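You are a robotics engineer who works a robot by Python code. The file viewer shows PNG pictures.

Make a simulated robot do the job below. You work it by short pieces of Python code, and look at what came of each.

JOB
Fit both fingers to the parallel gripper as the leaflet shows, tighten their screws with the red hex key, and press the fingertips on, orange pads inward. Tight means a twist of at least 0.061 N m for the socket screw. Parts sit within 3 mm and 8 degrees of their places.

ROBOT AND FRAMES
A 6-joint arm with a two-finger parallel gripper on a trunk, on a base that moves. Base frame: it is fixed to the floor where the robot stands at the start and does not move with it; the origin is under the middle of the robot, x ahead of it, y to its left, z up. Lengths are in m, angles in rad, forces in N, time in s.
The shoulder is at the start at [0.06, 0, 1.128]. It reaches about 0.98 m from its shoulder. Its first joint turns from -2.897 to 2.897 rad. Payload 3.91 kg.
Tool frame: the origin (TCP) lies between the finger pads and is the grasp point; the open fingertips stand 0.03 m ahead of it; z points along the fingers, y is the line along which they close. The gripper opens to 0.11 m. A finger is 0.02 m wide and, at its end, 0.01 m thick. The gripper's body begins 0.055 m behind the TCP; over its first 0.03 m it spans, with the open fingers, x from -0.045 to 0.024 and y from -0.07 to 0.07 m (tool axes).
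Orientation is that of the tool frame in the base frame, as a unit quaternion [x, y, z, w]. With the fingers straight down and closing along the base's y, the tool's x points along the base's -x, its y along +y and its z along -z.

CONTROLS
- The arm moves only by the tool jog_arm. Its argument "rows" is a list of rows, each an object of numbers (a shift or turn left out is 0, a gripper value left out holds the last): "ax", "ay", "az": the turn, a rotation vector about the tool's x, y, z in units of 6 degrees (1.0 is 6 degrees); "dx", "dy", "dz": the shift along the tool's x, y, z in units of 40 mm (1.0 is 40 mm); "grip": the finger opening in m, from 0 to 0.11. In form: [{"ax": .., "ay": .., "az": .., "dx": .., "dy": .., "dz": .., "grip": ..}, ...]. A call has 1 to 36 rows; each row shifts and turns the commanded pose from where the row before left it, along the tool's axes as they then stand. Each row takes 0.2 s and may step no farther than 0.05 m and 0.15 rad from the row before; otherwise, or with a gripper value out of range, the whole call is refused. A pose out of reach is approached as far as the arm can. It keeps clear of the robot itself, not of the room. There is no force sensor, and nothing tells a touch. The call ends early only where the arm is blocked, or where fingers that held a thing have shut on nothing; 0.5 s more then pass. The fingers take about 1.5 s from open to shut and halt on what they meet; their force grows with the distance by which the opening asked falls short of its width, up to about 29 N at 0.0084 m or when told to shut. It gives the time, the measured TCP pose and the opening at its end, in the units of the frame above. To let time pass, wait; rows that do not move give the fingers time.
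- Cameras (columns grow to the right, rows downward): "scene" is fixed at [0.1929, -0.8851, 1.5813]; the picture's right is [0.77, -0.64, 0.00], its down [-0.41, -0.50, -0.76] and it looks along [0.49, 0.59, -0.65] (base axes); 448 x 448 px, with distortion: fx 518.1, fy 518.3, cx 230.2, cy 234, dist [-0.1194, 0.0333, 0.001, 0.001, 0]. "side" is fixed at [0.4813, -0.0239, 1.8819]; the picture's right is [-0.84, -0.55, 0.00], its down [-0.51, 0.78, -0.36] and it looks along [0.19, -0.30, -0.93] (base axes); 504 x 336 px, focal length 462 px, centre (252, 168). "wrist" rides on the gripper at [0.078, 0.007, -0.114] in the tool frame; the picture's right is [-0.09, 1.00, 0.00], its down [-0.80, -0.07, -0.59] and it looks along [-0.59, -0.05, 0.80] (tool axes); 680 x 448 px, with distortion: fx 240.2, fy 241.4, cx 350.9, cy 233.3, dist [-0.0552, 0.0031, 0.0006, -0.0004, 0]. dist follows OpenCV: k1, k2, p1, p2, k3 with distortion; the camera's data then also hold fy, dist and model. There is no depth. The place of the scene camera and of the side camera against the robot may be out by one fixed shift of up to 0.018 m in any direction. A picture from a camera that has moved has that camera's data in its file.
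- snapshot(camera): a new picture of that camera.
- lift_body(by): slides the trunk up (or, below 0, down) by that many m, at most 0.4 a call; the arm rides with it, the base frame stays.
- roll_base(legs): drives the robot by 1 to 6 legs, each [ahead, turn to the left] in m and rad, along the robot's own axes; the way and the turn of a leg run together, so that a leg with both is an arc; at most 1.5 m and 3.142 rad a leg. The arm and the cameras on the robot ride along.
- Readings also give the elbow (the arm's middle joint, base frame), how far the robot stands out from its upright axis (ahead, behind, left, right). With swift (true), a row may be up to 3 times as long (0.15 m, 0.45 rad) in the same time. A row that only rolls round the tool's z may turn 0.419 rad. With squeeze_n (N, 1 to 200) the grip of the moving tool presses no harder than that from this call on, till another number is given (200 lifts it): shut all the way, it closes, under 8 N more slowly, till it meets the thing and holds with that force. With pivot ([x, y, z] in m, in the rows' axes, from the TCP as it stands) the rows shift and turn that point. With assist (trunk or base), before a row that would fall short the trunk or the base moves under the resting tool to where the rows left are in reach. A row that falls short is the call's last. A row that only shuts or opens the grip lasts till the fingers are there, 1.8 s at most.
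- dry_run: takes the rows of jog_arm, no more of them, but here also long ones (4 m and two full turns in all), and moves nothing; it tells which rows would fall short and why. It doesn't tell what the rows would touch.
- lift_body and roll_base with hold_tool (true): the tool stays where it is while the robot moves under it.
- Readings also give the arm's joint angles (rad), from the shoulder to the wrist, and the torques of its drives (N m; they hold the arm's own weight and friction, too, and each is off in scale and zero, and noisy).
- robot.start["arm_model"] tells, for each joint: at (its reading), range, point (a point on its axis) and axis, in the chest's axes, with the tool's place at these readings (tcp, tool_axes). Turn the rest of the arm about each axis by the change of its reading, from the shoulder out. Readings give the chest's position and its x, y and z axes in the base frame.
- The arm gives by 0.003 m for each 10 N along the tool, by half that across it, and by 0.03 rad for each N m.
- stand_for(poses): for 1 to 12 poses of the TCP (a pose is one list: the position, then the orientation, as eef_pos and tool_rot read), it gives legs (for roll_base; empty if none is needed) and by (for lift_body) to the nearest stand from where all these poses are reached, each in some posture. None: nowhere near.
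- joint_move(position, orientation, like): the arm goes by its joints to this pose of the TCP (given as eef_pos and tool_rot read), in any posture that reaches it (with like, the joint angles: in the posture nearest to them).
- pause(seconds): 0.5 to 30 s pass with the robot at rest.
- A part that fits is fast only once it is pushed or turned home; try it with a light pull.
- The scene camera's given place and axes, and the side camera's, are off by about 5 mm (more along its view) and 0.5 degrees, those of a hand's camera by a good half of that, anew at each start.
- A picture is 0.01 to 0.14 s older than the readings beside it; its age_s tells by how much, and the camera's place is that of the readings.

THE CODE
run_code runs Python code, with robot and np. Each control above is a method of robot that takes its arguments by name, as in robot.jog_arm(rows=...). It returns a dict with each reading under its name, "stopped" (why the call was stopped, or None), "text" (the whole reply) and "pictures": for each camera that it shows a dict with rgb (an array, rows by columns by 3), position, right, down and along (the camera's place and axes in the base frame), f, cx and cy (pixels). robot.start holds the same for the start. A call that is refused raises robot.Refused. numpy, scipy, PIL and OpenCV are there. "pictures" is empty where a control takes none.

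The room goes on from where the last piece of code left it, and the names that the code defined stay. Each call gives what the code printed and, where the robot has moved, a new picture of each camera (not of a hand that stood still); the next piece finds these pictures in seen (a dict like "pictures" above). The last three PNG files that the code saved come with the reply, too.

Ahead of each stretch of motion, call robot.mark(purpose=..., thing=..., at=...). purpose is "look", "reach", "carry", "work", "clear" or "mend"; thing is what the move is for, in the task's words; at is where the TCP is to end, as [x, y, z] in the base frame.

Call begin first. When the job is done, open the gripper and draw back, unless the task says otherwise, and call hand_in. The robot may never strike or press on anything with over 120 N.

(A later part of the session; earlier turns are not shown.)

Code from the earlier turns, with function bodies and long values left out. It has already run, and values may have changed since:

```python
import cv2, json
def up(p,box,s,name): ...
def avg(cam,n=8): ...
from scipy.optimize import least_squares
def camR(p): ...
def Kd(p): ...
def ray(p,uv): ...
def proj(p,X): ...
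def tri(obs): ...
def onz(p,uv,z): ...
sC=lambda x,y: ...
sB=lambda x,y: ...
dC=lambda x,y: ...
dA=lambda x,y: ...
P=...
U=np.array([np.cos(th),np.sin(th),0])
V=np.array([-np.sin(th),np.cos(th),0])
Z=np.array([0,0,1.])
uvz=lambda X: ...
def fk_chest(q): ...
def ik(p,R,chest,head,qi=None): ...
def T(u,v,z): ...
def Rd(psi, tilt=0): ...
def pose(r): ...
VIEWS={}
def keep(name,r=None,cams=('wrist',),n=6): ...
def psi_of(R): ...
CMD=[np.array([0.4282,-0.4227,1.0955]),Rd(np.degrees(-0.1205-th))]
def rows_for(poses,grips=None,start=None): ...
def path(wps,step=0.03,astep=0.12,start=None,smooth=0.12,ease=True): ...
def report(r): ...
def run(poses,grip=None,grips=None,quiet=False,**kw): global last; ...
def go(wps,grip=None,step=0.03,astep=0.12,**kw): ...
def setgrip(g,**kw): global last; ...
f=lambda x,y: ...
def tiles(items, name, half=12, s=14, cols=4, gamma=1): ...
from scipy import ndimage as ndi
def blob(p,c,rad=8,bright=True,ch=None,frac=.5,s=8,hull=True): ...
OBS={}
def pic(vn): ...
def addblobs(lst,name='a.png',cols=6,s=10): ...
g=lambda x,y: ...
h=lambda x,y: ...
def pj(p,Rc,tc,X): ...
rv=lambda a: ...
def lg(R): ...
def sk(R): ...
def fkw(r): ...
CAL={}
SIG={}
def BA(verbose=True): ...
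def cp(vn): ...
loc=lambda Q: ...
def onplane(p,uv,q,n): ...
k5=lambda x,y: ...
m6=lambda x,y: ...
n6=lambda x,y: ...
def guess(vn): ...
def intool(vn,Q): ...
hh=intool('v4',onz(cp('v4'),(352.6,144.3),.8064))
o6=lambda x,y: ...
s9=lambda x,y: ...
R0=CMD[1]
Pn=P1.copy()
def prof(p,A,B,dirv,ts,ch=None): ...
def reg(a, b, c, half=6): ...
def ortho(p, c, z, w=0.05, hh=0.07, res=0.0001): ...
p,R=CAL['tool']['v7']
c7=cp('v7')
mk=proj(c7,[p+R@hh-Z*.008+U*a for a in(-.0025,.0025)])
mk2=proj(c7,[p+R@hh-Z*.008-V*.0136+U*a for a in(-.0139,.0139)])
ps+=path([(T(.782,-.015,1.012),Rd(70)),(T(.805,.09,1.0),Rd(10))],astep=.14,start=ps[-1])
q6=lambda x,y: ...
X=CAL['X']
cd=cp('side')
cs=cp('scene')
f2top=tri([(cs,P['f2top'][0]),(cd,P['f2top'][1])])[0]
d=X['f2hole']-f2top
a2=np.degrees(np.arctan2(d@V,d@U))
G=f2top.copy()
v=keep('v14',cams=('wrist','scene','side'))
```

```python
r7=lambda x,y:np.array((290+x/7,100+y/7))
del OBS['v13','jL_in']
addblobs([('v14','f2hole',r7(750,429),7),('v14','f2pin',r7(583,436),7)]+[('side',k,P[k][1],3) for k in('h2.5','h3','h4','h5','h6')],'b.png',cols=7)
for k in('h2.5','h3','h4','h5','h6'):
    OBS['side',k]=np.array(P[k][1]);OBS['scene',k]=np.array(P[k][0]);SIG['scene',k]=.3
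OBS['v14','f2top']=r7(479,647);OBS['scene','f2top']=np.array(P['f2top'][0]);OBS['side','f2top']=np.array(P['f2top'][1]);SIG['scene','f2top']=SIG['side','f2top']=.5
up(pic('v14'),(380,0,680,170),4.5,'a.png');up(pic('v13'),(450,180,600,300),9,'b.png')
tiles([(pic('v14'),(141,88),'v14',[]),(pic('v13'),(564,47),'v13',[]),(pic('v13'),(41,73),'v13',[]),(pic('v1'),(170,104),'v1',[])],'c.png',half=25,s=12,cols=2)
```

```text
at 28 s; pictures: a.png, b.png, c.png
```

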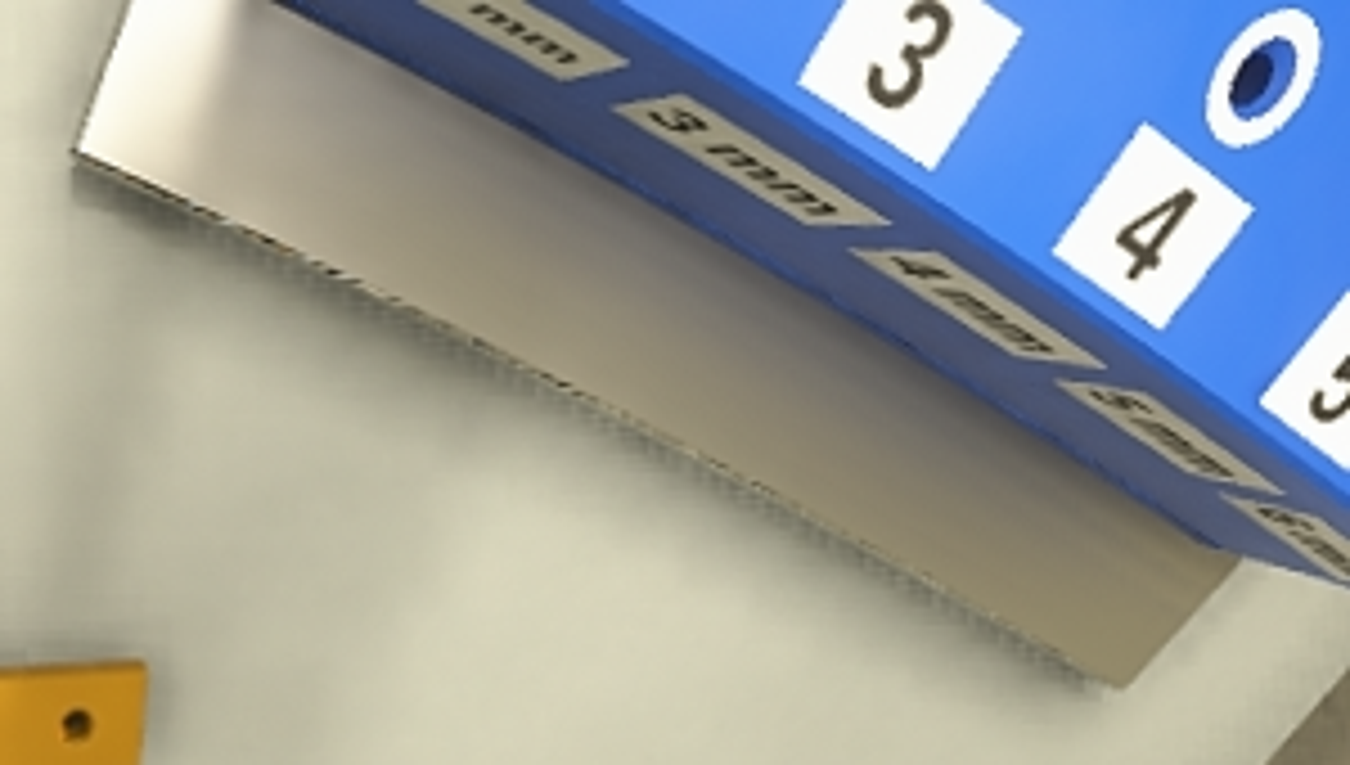

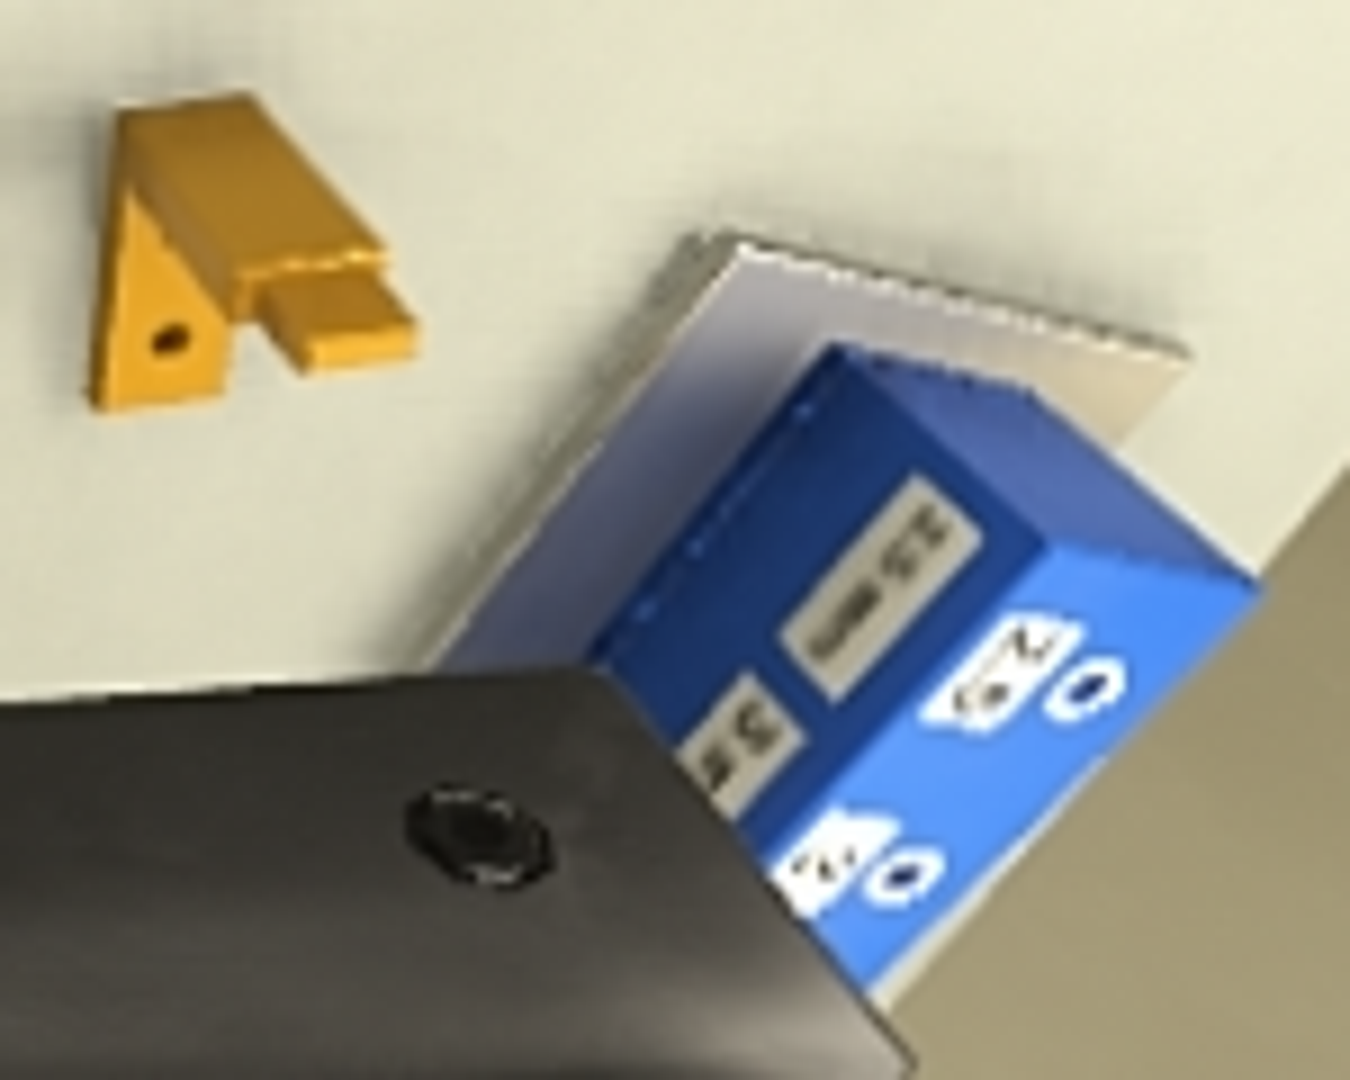

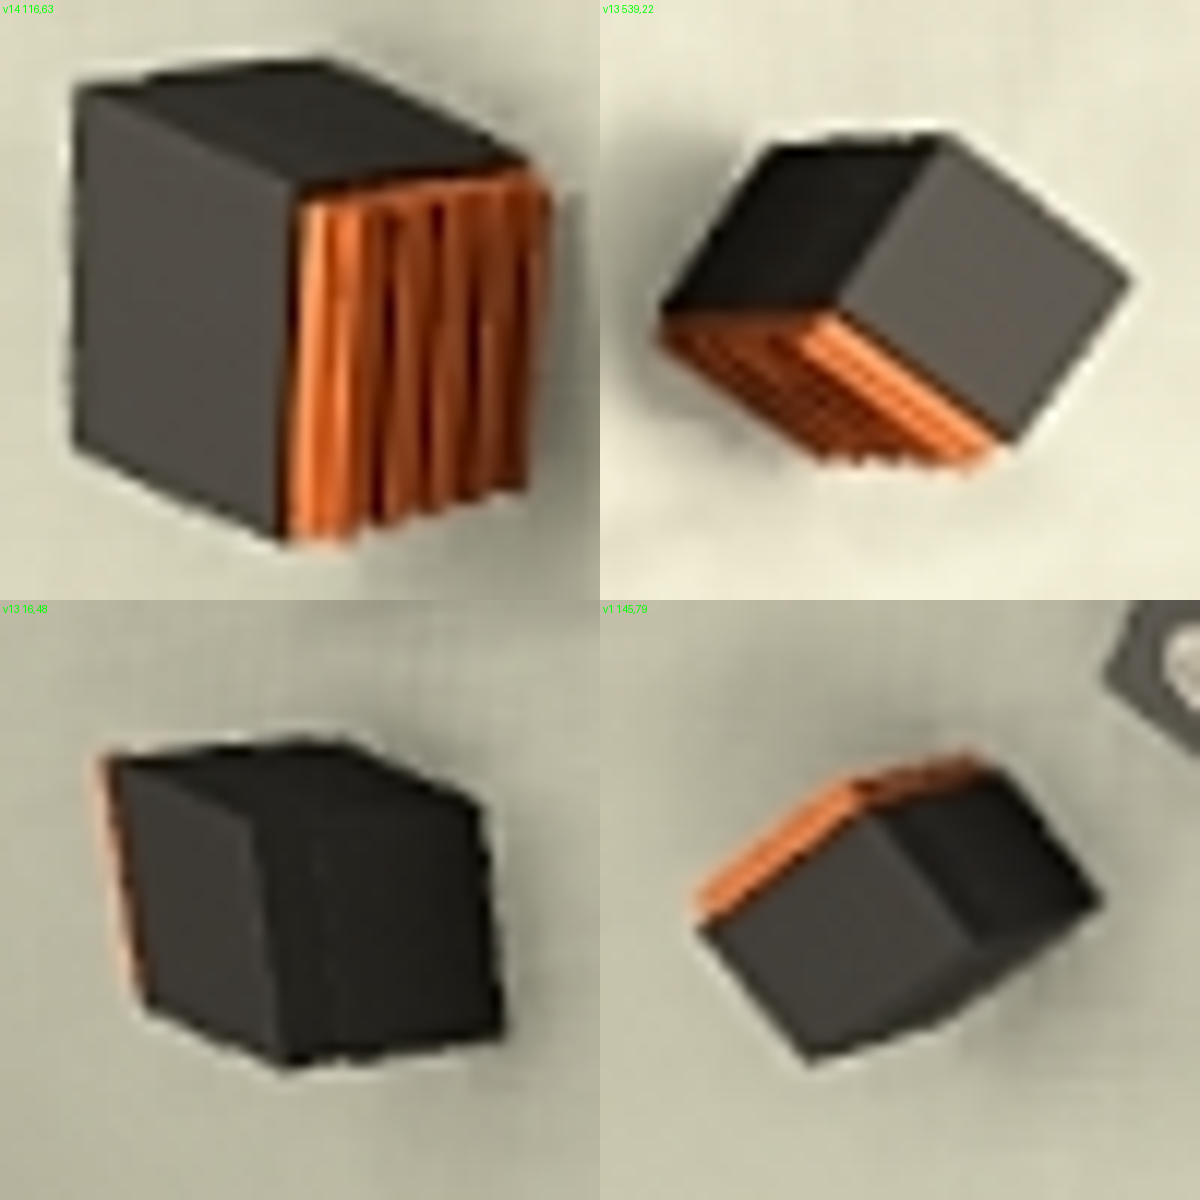

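```python
def tl(o,off,s): return lambda x,y:np.array((o[0]+(x-off[0])/s,o[1]+(y-off[1])/s))
a_=tl((116,63),(0,0),12);b_=tl((539,22),(600,0),12);c_=tl((16,48),(0,600),12);d_=tl((145,79),(600,600),12)
for k,x,y in [('tLA',a_(76,88),b_(1138,280)),('tLB',a_(292,186),b_(1015,450)),('tLC',a_(278,546),b_(836,308)),('tLD',a_(70,444),b_(948,131))]: OBS['v14',k]=x;OBS['v13',k]=y;SIG['v14',k]=SIG['v13',k]=.35
for k,x,y in [('tRA',c_(107,760),d_(868,808)),('tRB',c_(250,815),d_(980,945)),('tRC',c_(284,1075),d_(810,1070)),('tRD',c_(143,1012),d_(694,933)),('tRbot',c_(484,805),d_(1107,903))]: OBS['v13',k]=x;OBS['v1',k]=y;SIG['v1',k]=SIG['v13',k]=.4
e_=tl((450,180),(0,0),9)
OBS['v13','f2hole']=e_(171,340);OBS['v13','f2top']=e_(363,351);OBS['v13','h2.5']=e_(1087,689);OBS['v13','h3']=e_(904,875);OBS['v14','h4']=np.array((380+1262/4.5,78/4.5));SIG['v14','h4']=.4
BA();X=CAL['X']
c=cp('v14');A=onz(c,OBS['v14','f2hole'],.8058);B=onz(c,OBS['v14','f2pin'],.8058);d=A-B;print(uvz(A),uvz(B),np.linalg.norm(d),np.degrees(np.arctan2(d@V,d@U)))
d=onz(c,r7(855,326),.798)-onz(c,r7(429,351),.798);a2=np.degrees(np.arctan2(d@V,d@U));print(a2,np.linalg.norm(d));d/=np.linalg.norm(d)
G=(B-d*.015+X['f2top'])/2;print(uvz(B-d*.015),uvz(G));G[2]=.857
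```

```text
cost 68.64376520207355 n 552 cam off [ 0.7876 -2.5007  0.1086  2.2622 -1.1722  2.5738] sd [0.2616 0.2355 0.5589 1.2062 1.3602 1.2216] 
cmd off [-0.0317  0.0531 -0.9067 -0.7282  0.4218 -0.3881] fk off [ 0.2553  0.1227 -0.1099  0.3025  0.4248 -0.7306] tip [-0.5902 -0.0125]
v0 rms 0.05 {}
v1 rms 0.09 {}
v13 rms 0.10 {}
v14 rms 0.10 {}
v2 rms 0.18 {'rR_of': [-0.0, 0.7]}
v3 rms 0.11 {}
v4 rms 0.05 {}
v5 rms 0.22 {}
v6 rms 0.15 {}
v7 rms 0.14 {}
scene rms 0.11 {}
side rms 0.13 {'f2top': [-0.5, -0.4]}
tips rms 0.34 {4: [1.1, 0.2], 5: [0.7, 0.0], 10: [-0.5, 0.4]}
v4 eef -0.2 -0.3 0.7 0.4 -0.2 -0.4 | cam 0.8 0.5 -0.9 1.3 -0.3 -1.0 | cmd 0.6 -0.2 -0.2 -2.8 -2.1 2.0 | fk -0.4 -0.5 0.0 -0.0 0.5 -0.9
v5 eef 1.3 -0.3 0.5 0.2 -1.2 0.8 | cam 0.7 0.8 0.2 1.0 2.0 1.0 | cmd -0.5 -0.6 0.2 3.8 -0.8 1.6 | fk 0.5 -0.4 0.1 -0.4 -0.3 -1.8
v6 eef -0.6 0.0 1.0 1.0 -1.4 -1.7 | cam 0.5 1.1 -1.5 -0.4 0.6 1.5 | cmd -0.5 -0.5 -0.5 3.5 -2.6 -0.7 | fk 0.4 -0.7 -0.0 -0.0 -0.3 -0.5
v7 eef 0.0 -0.2 -0.2 -0.4 1.2 -1.8 | cam -0.4 0.4 -0.3 1.4 -0.4 1.7 | cmd -0.6 -0.4 4.4 -1.8 -2.2 -0.8 | fk -1.0 -0.5 -0.1 -0.0 -0.6 -0.6
f1hole [0.6558 0.0063 0.8063] [0.3 0.3 0.9]
f1pin [0.6602 0.0277 0.8065] [0.3 0.4 0.9]
f2hole [0.9078 0.2751 0.8056] [0.5 0.4 0.9]
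f2top [0.8719 0.2654 0.8648] [0.4 0.4 0.8]
h2.5 [0.9232 0.4157 0.8637] [0.9 0.7 1. ]
h3 [0.9669 0.4102 0.8632] [1.  0.7 1.1]
h4 [1.0105 0.4043 0.8637] [1.2 0.6 1.2]
h5 [1.054  0.3988 0.8633] [1.3 0.8 1.6]
h6 [1.0979 0.3934 0.8629] [1.4 0.8 1.6]
holeL [0.7791 0.0515 0.8933] [0.3 0.3 0.7]
holeR [ 0.7778 -0.0681  0.8938] [0.3 0.3 0.7]
jL_if [0.7923 0.0095 0.8929] [0.5 0.3 0.8]
jL_on [0.7657 0.0653 0.8925] [0.5 0.4 0.8]
jR_of [ 0.7913 -0.0819  0.8935] [0.4 0.3 0.7]
jR_on [ 0.7637 -0.0817  0.8938] [0.4 0.3 0.7]
pinL [0.779  0.0294 0.8995] [0.4 0.3 0.8]
pinR [ 0.7782 -0.0462  0.8998] [0.3 0.3 0.7]
plate1 [0.7332 0.063  0.8091] [0.3 0.3 0.7]
plate2 [ 0.7317 -0.0787  0.8094] [0.3 0.3 0.7]
plate3 [ 0.8236 -0.0794  0.8089] [0.4 0.3 1. ]
plate4 [0.8252 0.062  0.8088] [0.5 0.4 1.3]
rR_of [ 0.7949 -0.0876  0.8814] [0.4 0.3 0.7]
rR_on [ 0.7603 -0.0872  0.8816] [0.3 0.3 0.7]
screw1 [ 0.6966 -0.1916  0.822 ] [0.5 0.5 1. ]
screw2 [ 0.6962 -0.2416  0.8221] [0.6 0.5 1. ]
sp1 [ 0.678  -0.1709  0.8081] [0.4 0.4 0.9]
sp2 [ 0.716  -0.1711  0.8075] [0.4 0.4 0.8]
sp3 [ 0.715  -0.2629  0.8074] [0.5 0.5 0.8]
sp4 [ 0.6772 -0.2626  0.8076] [0.5 0.5 0.9]
tLA [0.6863 0.3096 0.8234] [0.5 0.5 0.9]
tLB [0.6992 0.3059 0.8233] [0.5 0.5 0.9]
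tLC [0.6924 0.284  0.8235] [0.5 0.5 0.9]
tLD [0.6791 0.2881 0.8226] [0.5 0.5 0.9]
tRA [ 0.7402 -0.2787  0.8219] [0.5 0.7 1. ]
tRB [ 0.745  -0.2661  0.822 ] [0.5 0.7 1. ]
tRC [ 0.7668 -0.2758  0.822 ] [0.5 0.8 1. ]
tRD [ 0.7615 -0.2887  0.8217] [0.5 0.8 1. ]
tRbot [ 0.7457 -0.267   0.7983] [0.5 0.8 1.1]
[0.9078 0.2751 0.8058] [0.8862 0.2694 0.8058] 0.022286545106636253 14.97645766763851
15.0802883209771 0.056671854773705
[0.8717 0.2655 0.8058] [0.8718 0.2654 0.8353]
at 28 s; pictures: none, as the robot has not moved
```

```python
robot.mark(purpose='reach',thing='second finger',at=list(G))
r=go([(G,Rd(a2-90))],grip=0.026,step=.018)
r=setgrip(0.0)
v=keep('v15',cams=('wrist','scene'))
up(v['wrist'],(290,100,460,270),7,'a.png')
```

```text
t 29.7 stopped None uvz [0.8711 0.2646 0.8544] psi -74.5 err mm [-0.7 -0.9 -2.6] rot mrad [-1.8  5.4  6.8] open 0.0264
  q [-0.007, 0.721, 0.0, 1.738, 0.0, 0.688, 1.578] tau [0.37, -21.33, 0.1, -6.51, 0.01, -0.16, -0.05] chest [0.2976, -0.0142, 1.0478]
t 30.5 stopped None uvz [0.8714 0.2647 0.8546] psi -75.1 err mm [-0.4 -0.8 -2.4] rot mrad [-0.9  2.7 -3. ] open 0.0093
  q [-0.007, 0.721, 0.0, 1.737, -0.002, 0.688, 1.587] tau [0.22, -22.64, -0.07, -6.34, 0.03, -0.08, -0.04] chest [0.2977, -0.0142, 1.0478]
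at 31 s; pictures: scene, wrist, side, a.png
```

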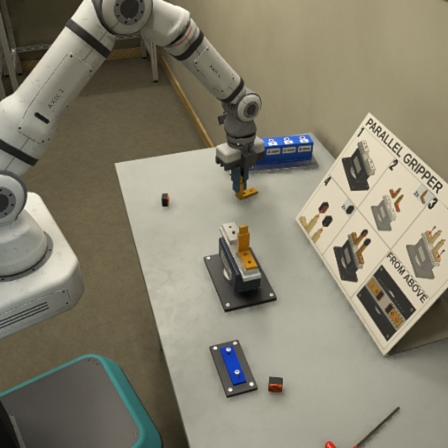

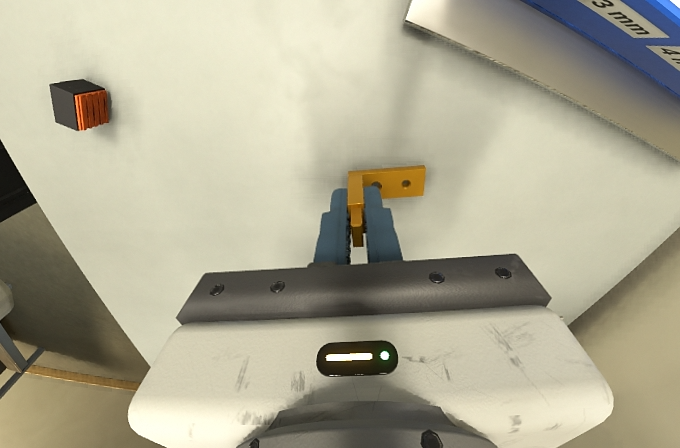

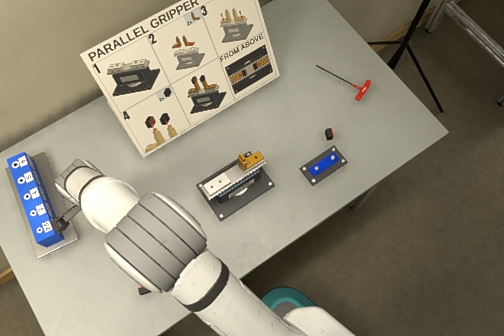

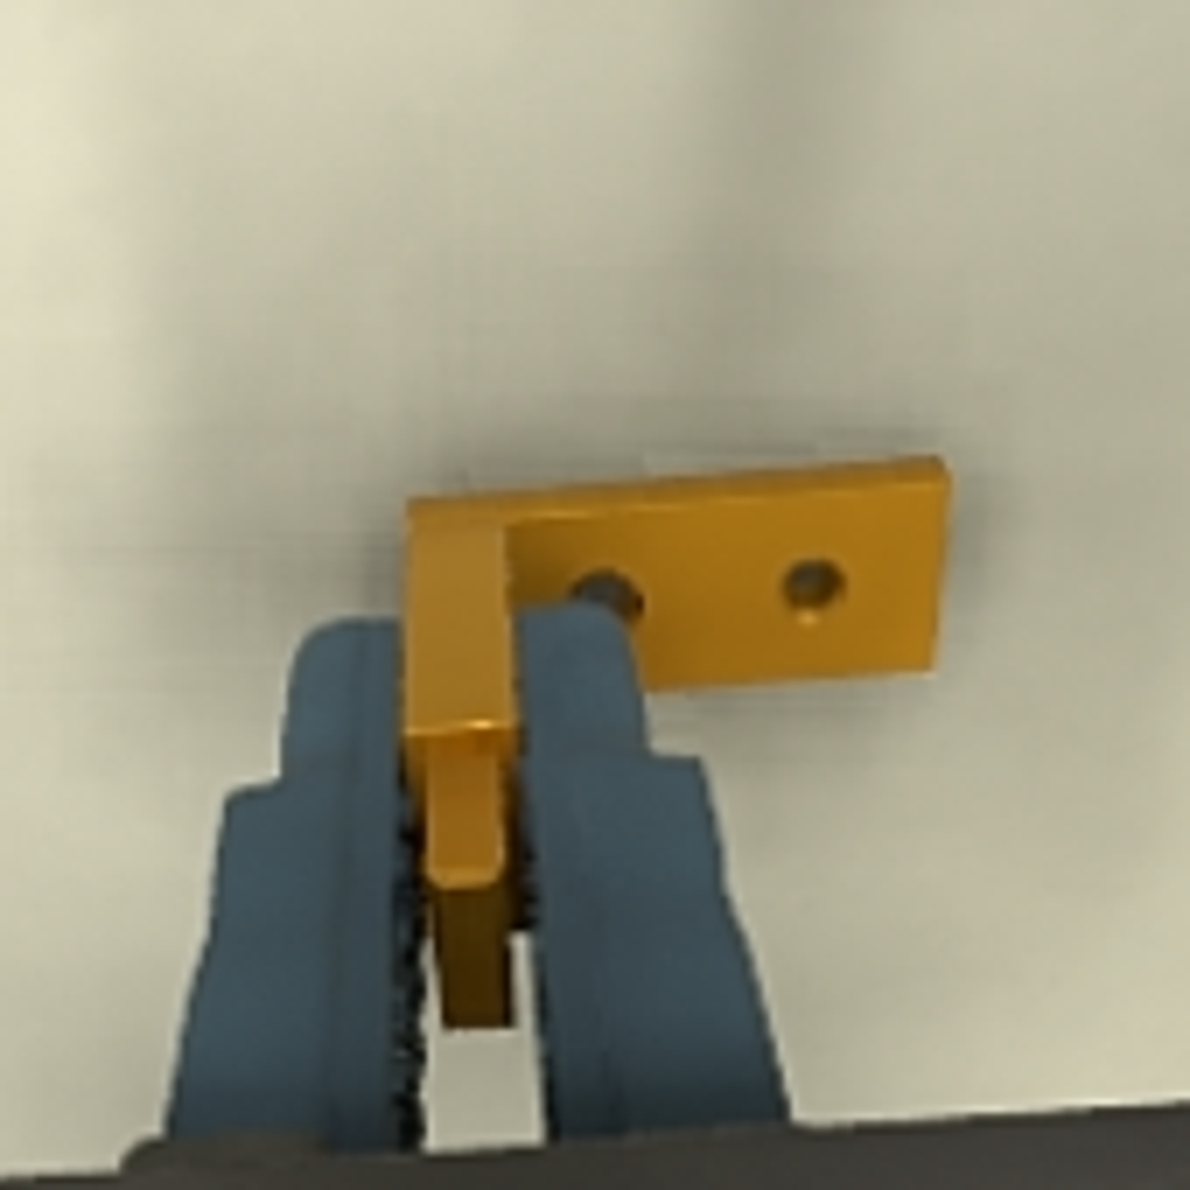

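```python
OBS['v15','tLA']=np.array((50.3,83.2));OBS['v15','tLD']=np.array((54,120.3));OBS['v15','tLC']=np.array((76,130.5));OBS['v15','f2hole']=r7(812,589)
for k in('tLA','tLD','tLC','f2hole'):SIG['v15',k]=.8
BA(0);X=CAL['X'];c=cp('v15')
hh2=intool('v15',onz(c,r7(812,589),.806));hp2=intool('v15',onz(c,r7(605,603),.806))
E1=intool('v15',onz(c,r7(408,499),.798));E2=intool('v15',onz(c,r7(939,455),.798));print(hh2,hp2,E1,E2)
de=(E2-E1)/np.linalg.norm(E2-E1);print(de,(hh2-hp2)/.022)
ax=X['holeL']-X['holeR'];ax[2]=0;ax/=np.linalg.norm(ax);azJ=np.degrees(np.arctan2(ax@V,ax@U))
Rt=Rd(0);dd=Rt@de;Rt=Rd(azJ-np.degrees(np.arctan2(dd@V,dd@U)));print(psi_of(Rt))
tgt=(X['pinL']+X['holeL'])/2;tgt[2]=.9013
Pt=tgt-Rt@(hh2+hp2)/2;print(uvz(Pt))
robot.mark(purpose='carry',thing='second finger',at=list(Pt))
r=go([(CMD[0]+Z*.06-V*.01,Rd(-65)),(Pt+Z*.04+V*.11+U*.03,Rd(-20)),(Pt+Z*.035+V*.012,Rt),(Pt+Z*.011,Rt)],step=.028)
v=keep('v16',cams=('wrist','scene'))
up(v['wrist'],(230,80,460,270),6,'a.png');up(v['scene'],(205,190,285,315),9,'b.png')
```

```text
[-0.0001  0.0367  0.0496] [0.     0.015  0.0497] [ 0.01   -0.005   0.0578] [0.0103 0.0511 0.0575]
[ 0.006   1.     -0.0042] [-0.0069  0.9882 -0.0042]
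-0.9464762517690302
[0.7785 0.0146 0.9509]
t 34.1 stopped None uvz [0.7788 0.014  0.9605] psi -0.9 err mm [ 0.3 -0.6 -1.4] rot mrad [ 4.3 -1.2  1.3] open 0.0093
  q [0.494, 0.349, 0.0, 2.044, 0.005, 0.749, -0.213] tau [0.11, -16.31, 0.47, -7.13, -0.01, -0.08, -0.08] chest [0.2977, -0.0143, 1.0478]
at 34 s; pictures: scene, wrist, side, a.png, b.png
```

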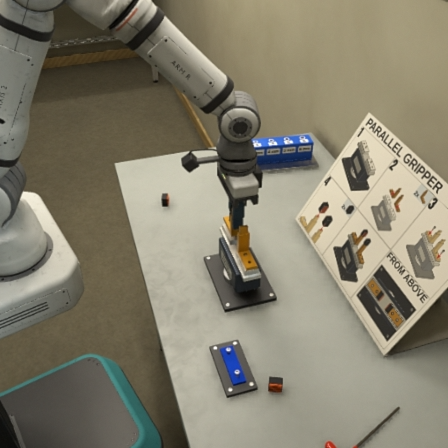

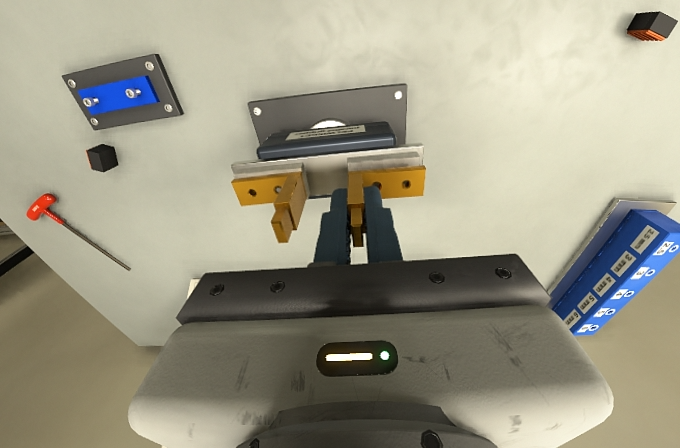

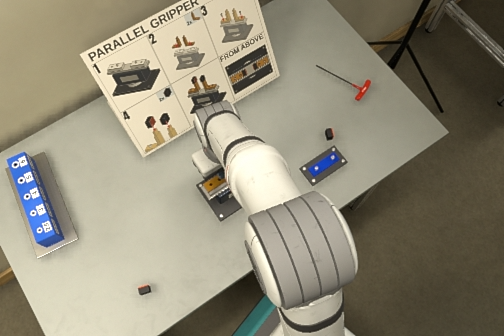

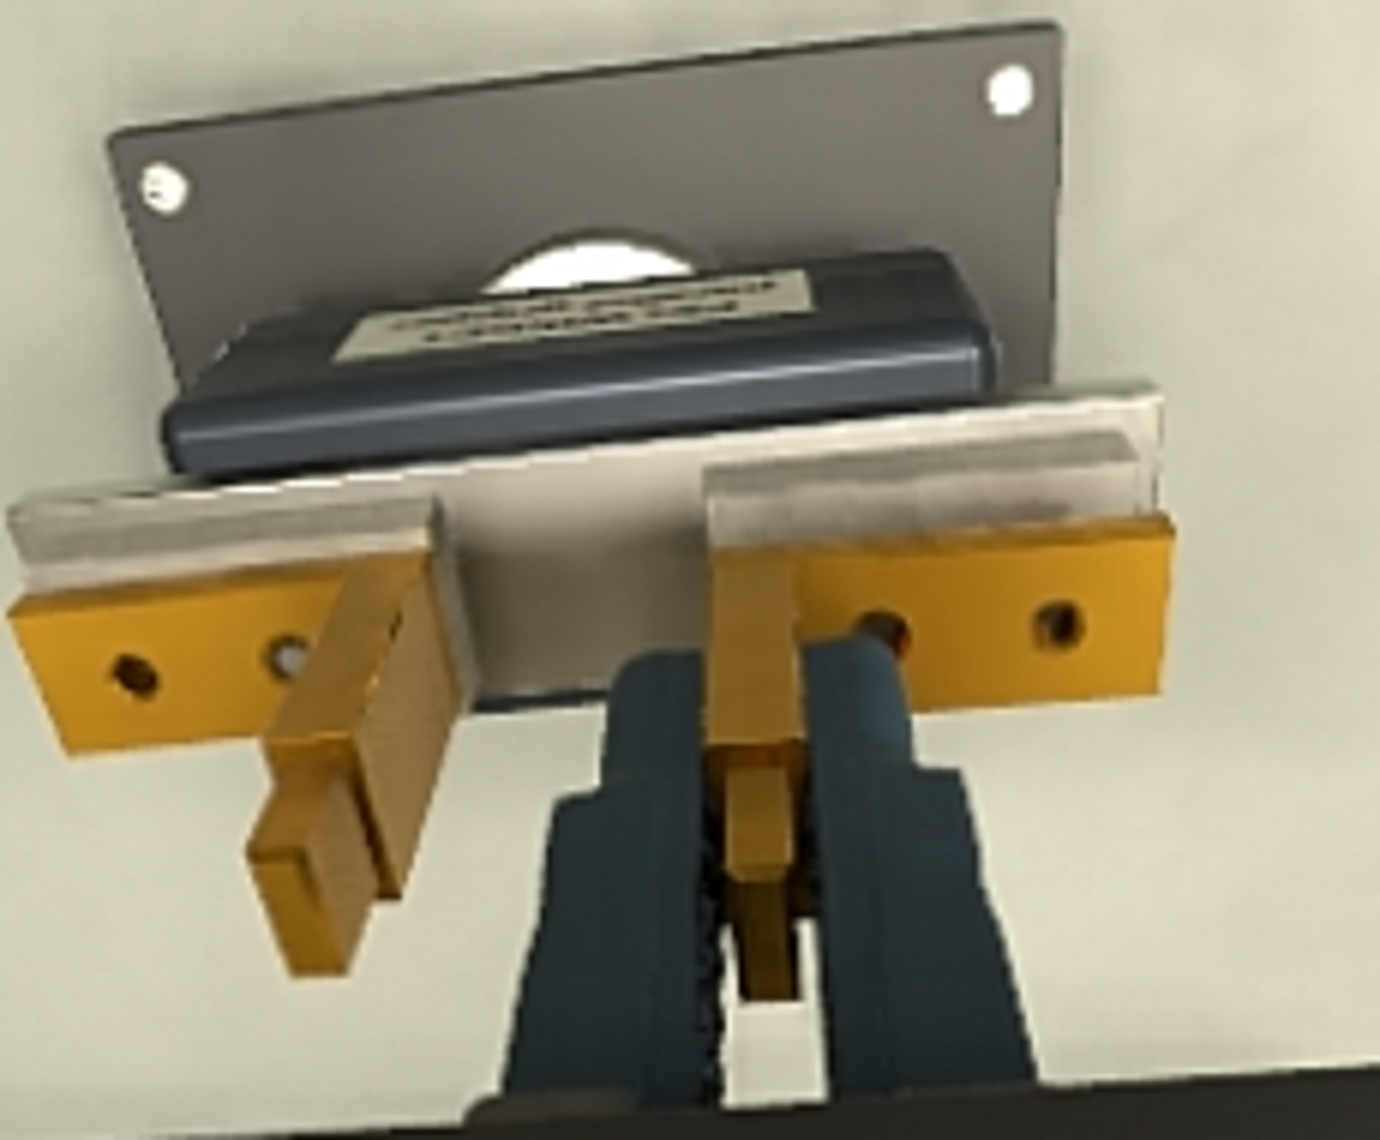

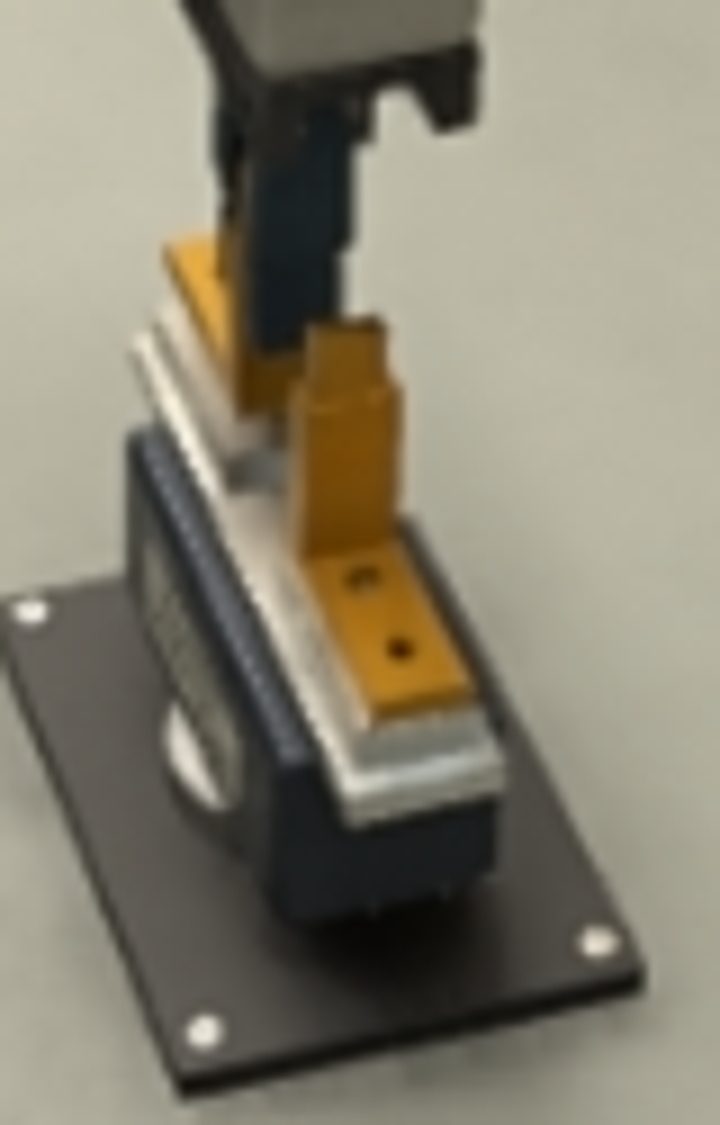

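```python
def auto(vn,ks,name='c.png'):
    g_=guess(vn);lst=[]
    for k in ks:
        c=proj(g_,CAL['X'][k])[0];e=proj(g_,[CAL['X'][k]+U*.004,CAL['X'][k]+V*.004,CAL['X'][k]+(U+V)*.0028,CAL['X'][k]+(U-V)*.0028]);rad=int(np.ceil(np.linalg.norm(e-c,axis=1).max()*1.6))
        c,_=blob(pic(vn),c,rad,True,ch=0);lst.append((vn,k,c,rad))
    addblobs(lst,name,cols=8)
def man(vn,f_,sig=.4,**kw):
    for k,xy in kw.items(): OBS[vn,k]=np.array(f_(*xy));SIG[vn,k]=sig
auto('v16',['plate1','plate2','sp1','sp2','sp3','sp4'])
t6=tl((230,80),(0,0),6)
man('v16',t6,jL_on=(1139,459),rR_on=(7,512),FRhole=(135,677),FRtop=(297,915))
OBS['scene','FRhole']=blob(VIEWS['v13']['scene'],(249.5,262),3,False,0)[0];OBS['v13','FRhole']=blob(pic('v13'),(171.3,119),7,False,0)[0];SIG['v13','FRhole']=.4
OBS['v7','FRhole']=np.array((352.6,144.3));SIG['v7','FRhole']=.4
OBS['scene','FRtop']=np.array(s9(347,233));SIG['scene','FRtop']=.4
OBS['v13','FRtop']=q6(14,497);SIG['v13','FRtop']=1
BA(0);X=CAL['X'];p,R=CAL['tool']['v16']
print(uvz(p),uvz(p-CMD[0])*1e3,'\n',uvz(p+R@hp2),uvz(X['pinL']),'\n',uvz(p+R@hh2),uvz(X['holeL']),uvz(X['FRhole']),uvz(X['holeR']),uvz(X['FRtop']))
print(proj(cp('v16'),[p+R@hh2,p+R@E1,p+R@E2]),t6(1058,625),t6(711,548),t6(1166,510))
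print(uvz(onz(cp('v16'),t6(706,496),.8933)),uvz(onz(cp('v16'),t6(1139,459),.8933)),uvz(p+R@E1),uvz(p+R@E2))
up(pic('v16'),(10,40,200,280),6,'a.png')
```

```text
[0.7784 0.0149 0.9603] [-0.177   0.3092 -1.6195] 
 [0.7786 0.03   0.9107] [0.779  0.0293 0.8995] 
 [0.7791 0.0518 0.9109] [0.7791 0.0514 0.8932] [ 0.7779 -0.068   0.9013] [ 0.7779 -0.0682  0.8938] [ 0.7777 -0.0309  0.9605]
[[405.9803 184.1606]
 [348.2883 171.3384]
 [424.1043 165.0217]] [406.3333 184.1667] [348.5    171.3333] [424.3333 165.    ]
[0.765  0.0101 0.8933] [0.7658 0.0653 0.8933] [0.7683 0.0102 0.9025] [0.769  0.0664 0.903 ]
at 34 s; pictures: c.png, a.png
```

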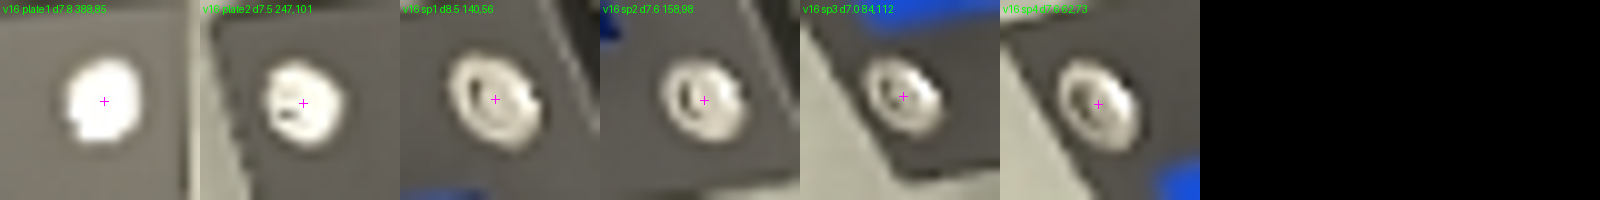

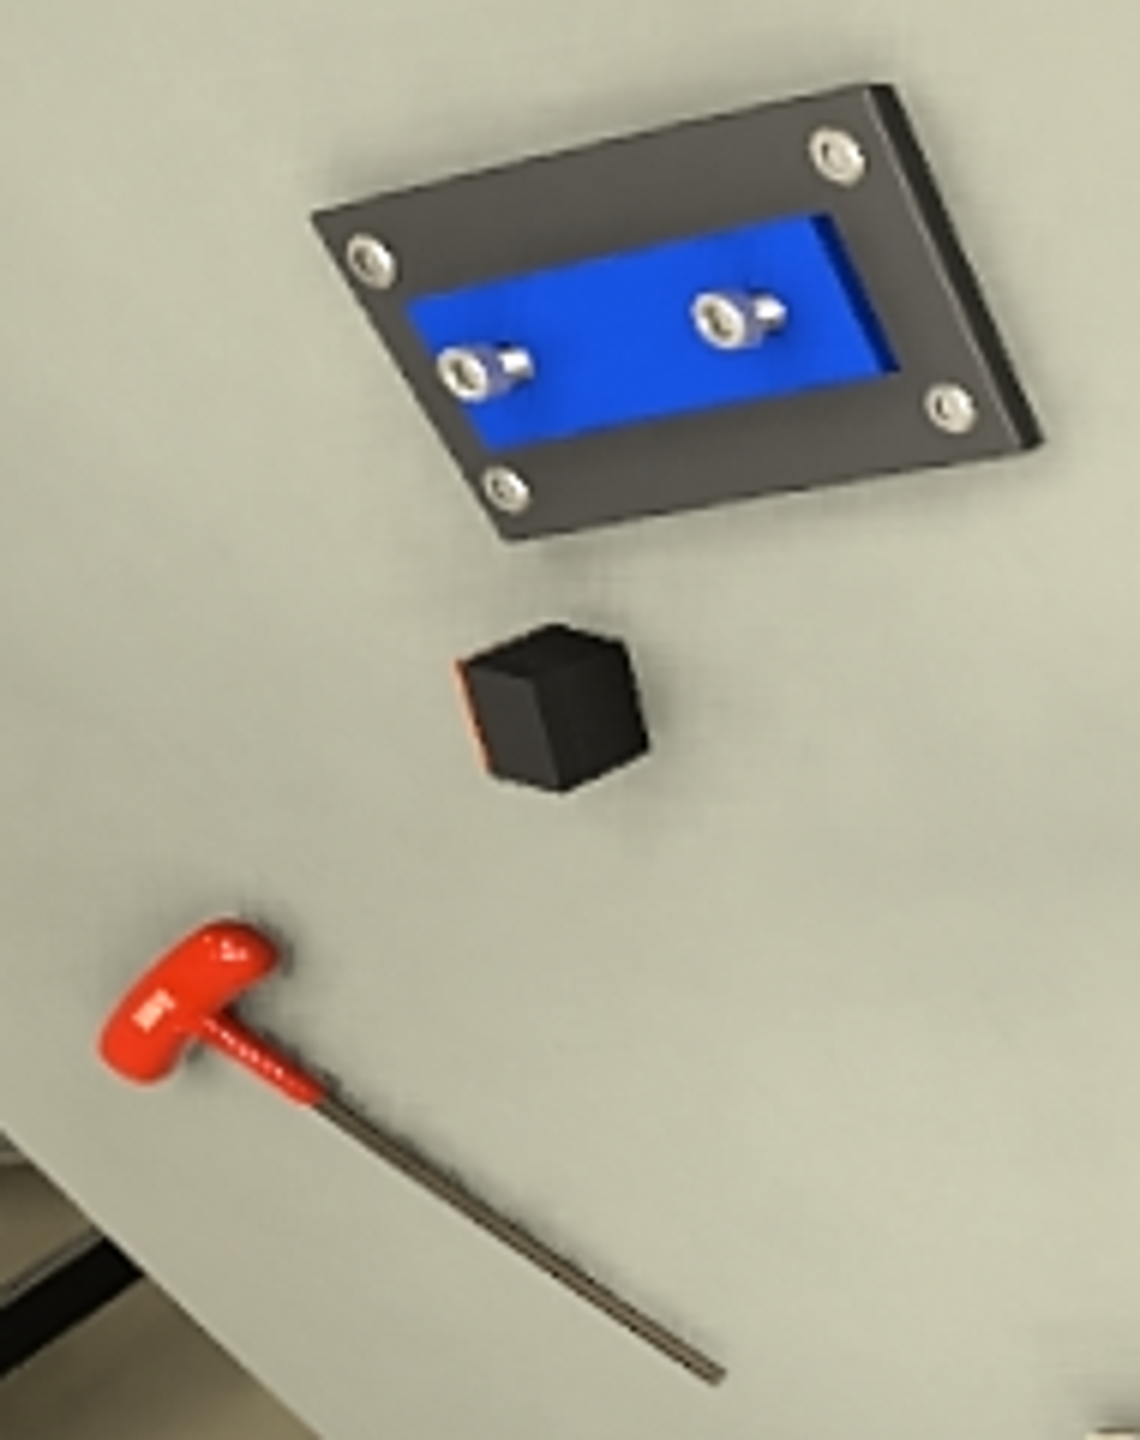

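```python
P0=CMD[0]+U*.0001-V*.00065;R0=CMD[1]
robot.mark(purpose='work',thing='second finger',at=list(P0-Z*.0125))
r=run([(P0-Z*dz,R0) for dz in(.001,.003,.005,.007,.009,.011,.0125)])
v=keep('v17',cams=('wrist','scene'));v['contact']=True
auto('v17',['plate1','plate2','sp1','sp2','sp3','sp4'])
for k in('rR_on','FRhole','FRtop'): OBS['v17',k]=reg(pic('v16'),pic('v17'),OBS['v16',k]) if 0 else proj(guess('v17'),CAL['X'][k])[0]
def regk(va,vb,k,half=6,sig=.3):
    a,b=pic(va),pic(vb);c=OBS[va,k];c2=proj(guess(vb),CAL['X'][k])[0]
    # local affine from the horizontal plane at the landmark
    Q=CAL['X'][k];ca=cp(va);cb=guess(vb)
    yy,xx=np.mgrid[-half:half+1,-half:half+1]
    Ja=(proj(ca,[Q+U*.001,Q+V*.001])-proj(ca,Q)).T;Jb=(proj(cb,[Q+U*.001,Q+V*.001])-proj(cb,Q)).T;M=Ja@np.linalg.inv(Jb)
    A=ndi.gaussian_filter(np.asarray(a['rgb'],float).mean(2),.8);B=ndi.gaussian_filter(np.asarray(b['rgb'],float).mean(2),.8)
    t=ndi.map_coordinates(A,[M[1,0]*xx+M[1,1]*yy+c[1]-.5,M[0,0]*xx+M[0,1]*yy+c[0]-.5],order=1);t=(t-t.mean())/t.std()
    def f_(q): s=ndi.map_coordinates(B,[yy+c2[1]+q[1]-.5,xx+c2[0]+q[0]-.5],order=1);return ((s-s.mean())/s.std()-t).ravel()
    s=least_squares(f_,np.array([.01,.01]),diff_step=None);OBS[vb,k]=c2+s.x;SIG[vb,k]=sig;return s.x,np.sqrt(np.mean(s.fun**2))
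for k in('rR_on','FRhole','FRtop'): print(k,regk('v16','v17',k,8 if k=='FRtop' else 6))
BA(0);X=CAL['X'];p,R=CAL['tool']['v17']
print(uvz(p),uvz(p-CMD[0])*1e3,'\n',uvz(p+R@hp2),uvz(X['pinL']),'\n',uvz(p+R@hh2),uvz(X['holeL']))
up(v['wrist'],(230,80,460,270),6,'a.png');up(v['scene'],(205,190,285,315),9,'b.png')
```

```text
t 35.7 stopped None uvz [0.7786 0.013  0.9508] psi -0.9 err mm [-0.  -1.   1.4] rot mrad [ 4.3 -1.2  1.3] open 0.0093
  q [0.496, 0.367, 0.0, 2.049, 0.005, 0.726, -0.213] tau [-0.04, -11.71, -0.12, -5.0, -0.08, -0.36, 0.0] chest [0.2972, -0.014, 1.048]
rR_on (array([0.5821, 0.2537]), np.float64(0.10404107142211866))
FRhole (array([0.2449, 0.2526]), np.float64(0.13043068418832016))
FRtop (array([-0.474, -0.973]), np.float64(0.05985850092401742))
[0.7784 0.014  0.9513] [-0.2009  0.0542  1.852 ] 
 [0.7787 0.0291 0.9016] [0.779  0.0293 0.8995] 
 [0.7793 0.0508 0.9018] [0.7791 0.0514 0.8933]
at 36 s; pictures: scene, wrist, side, c.png, a.png, b.png
```

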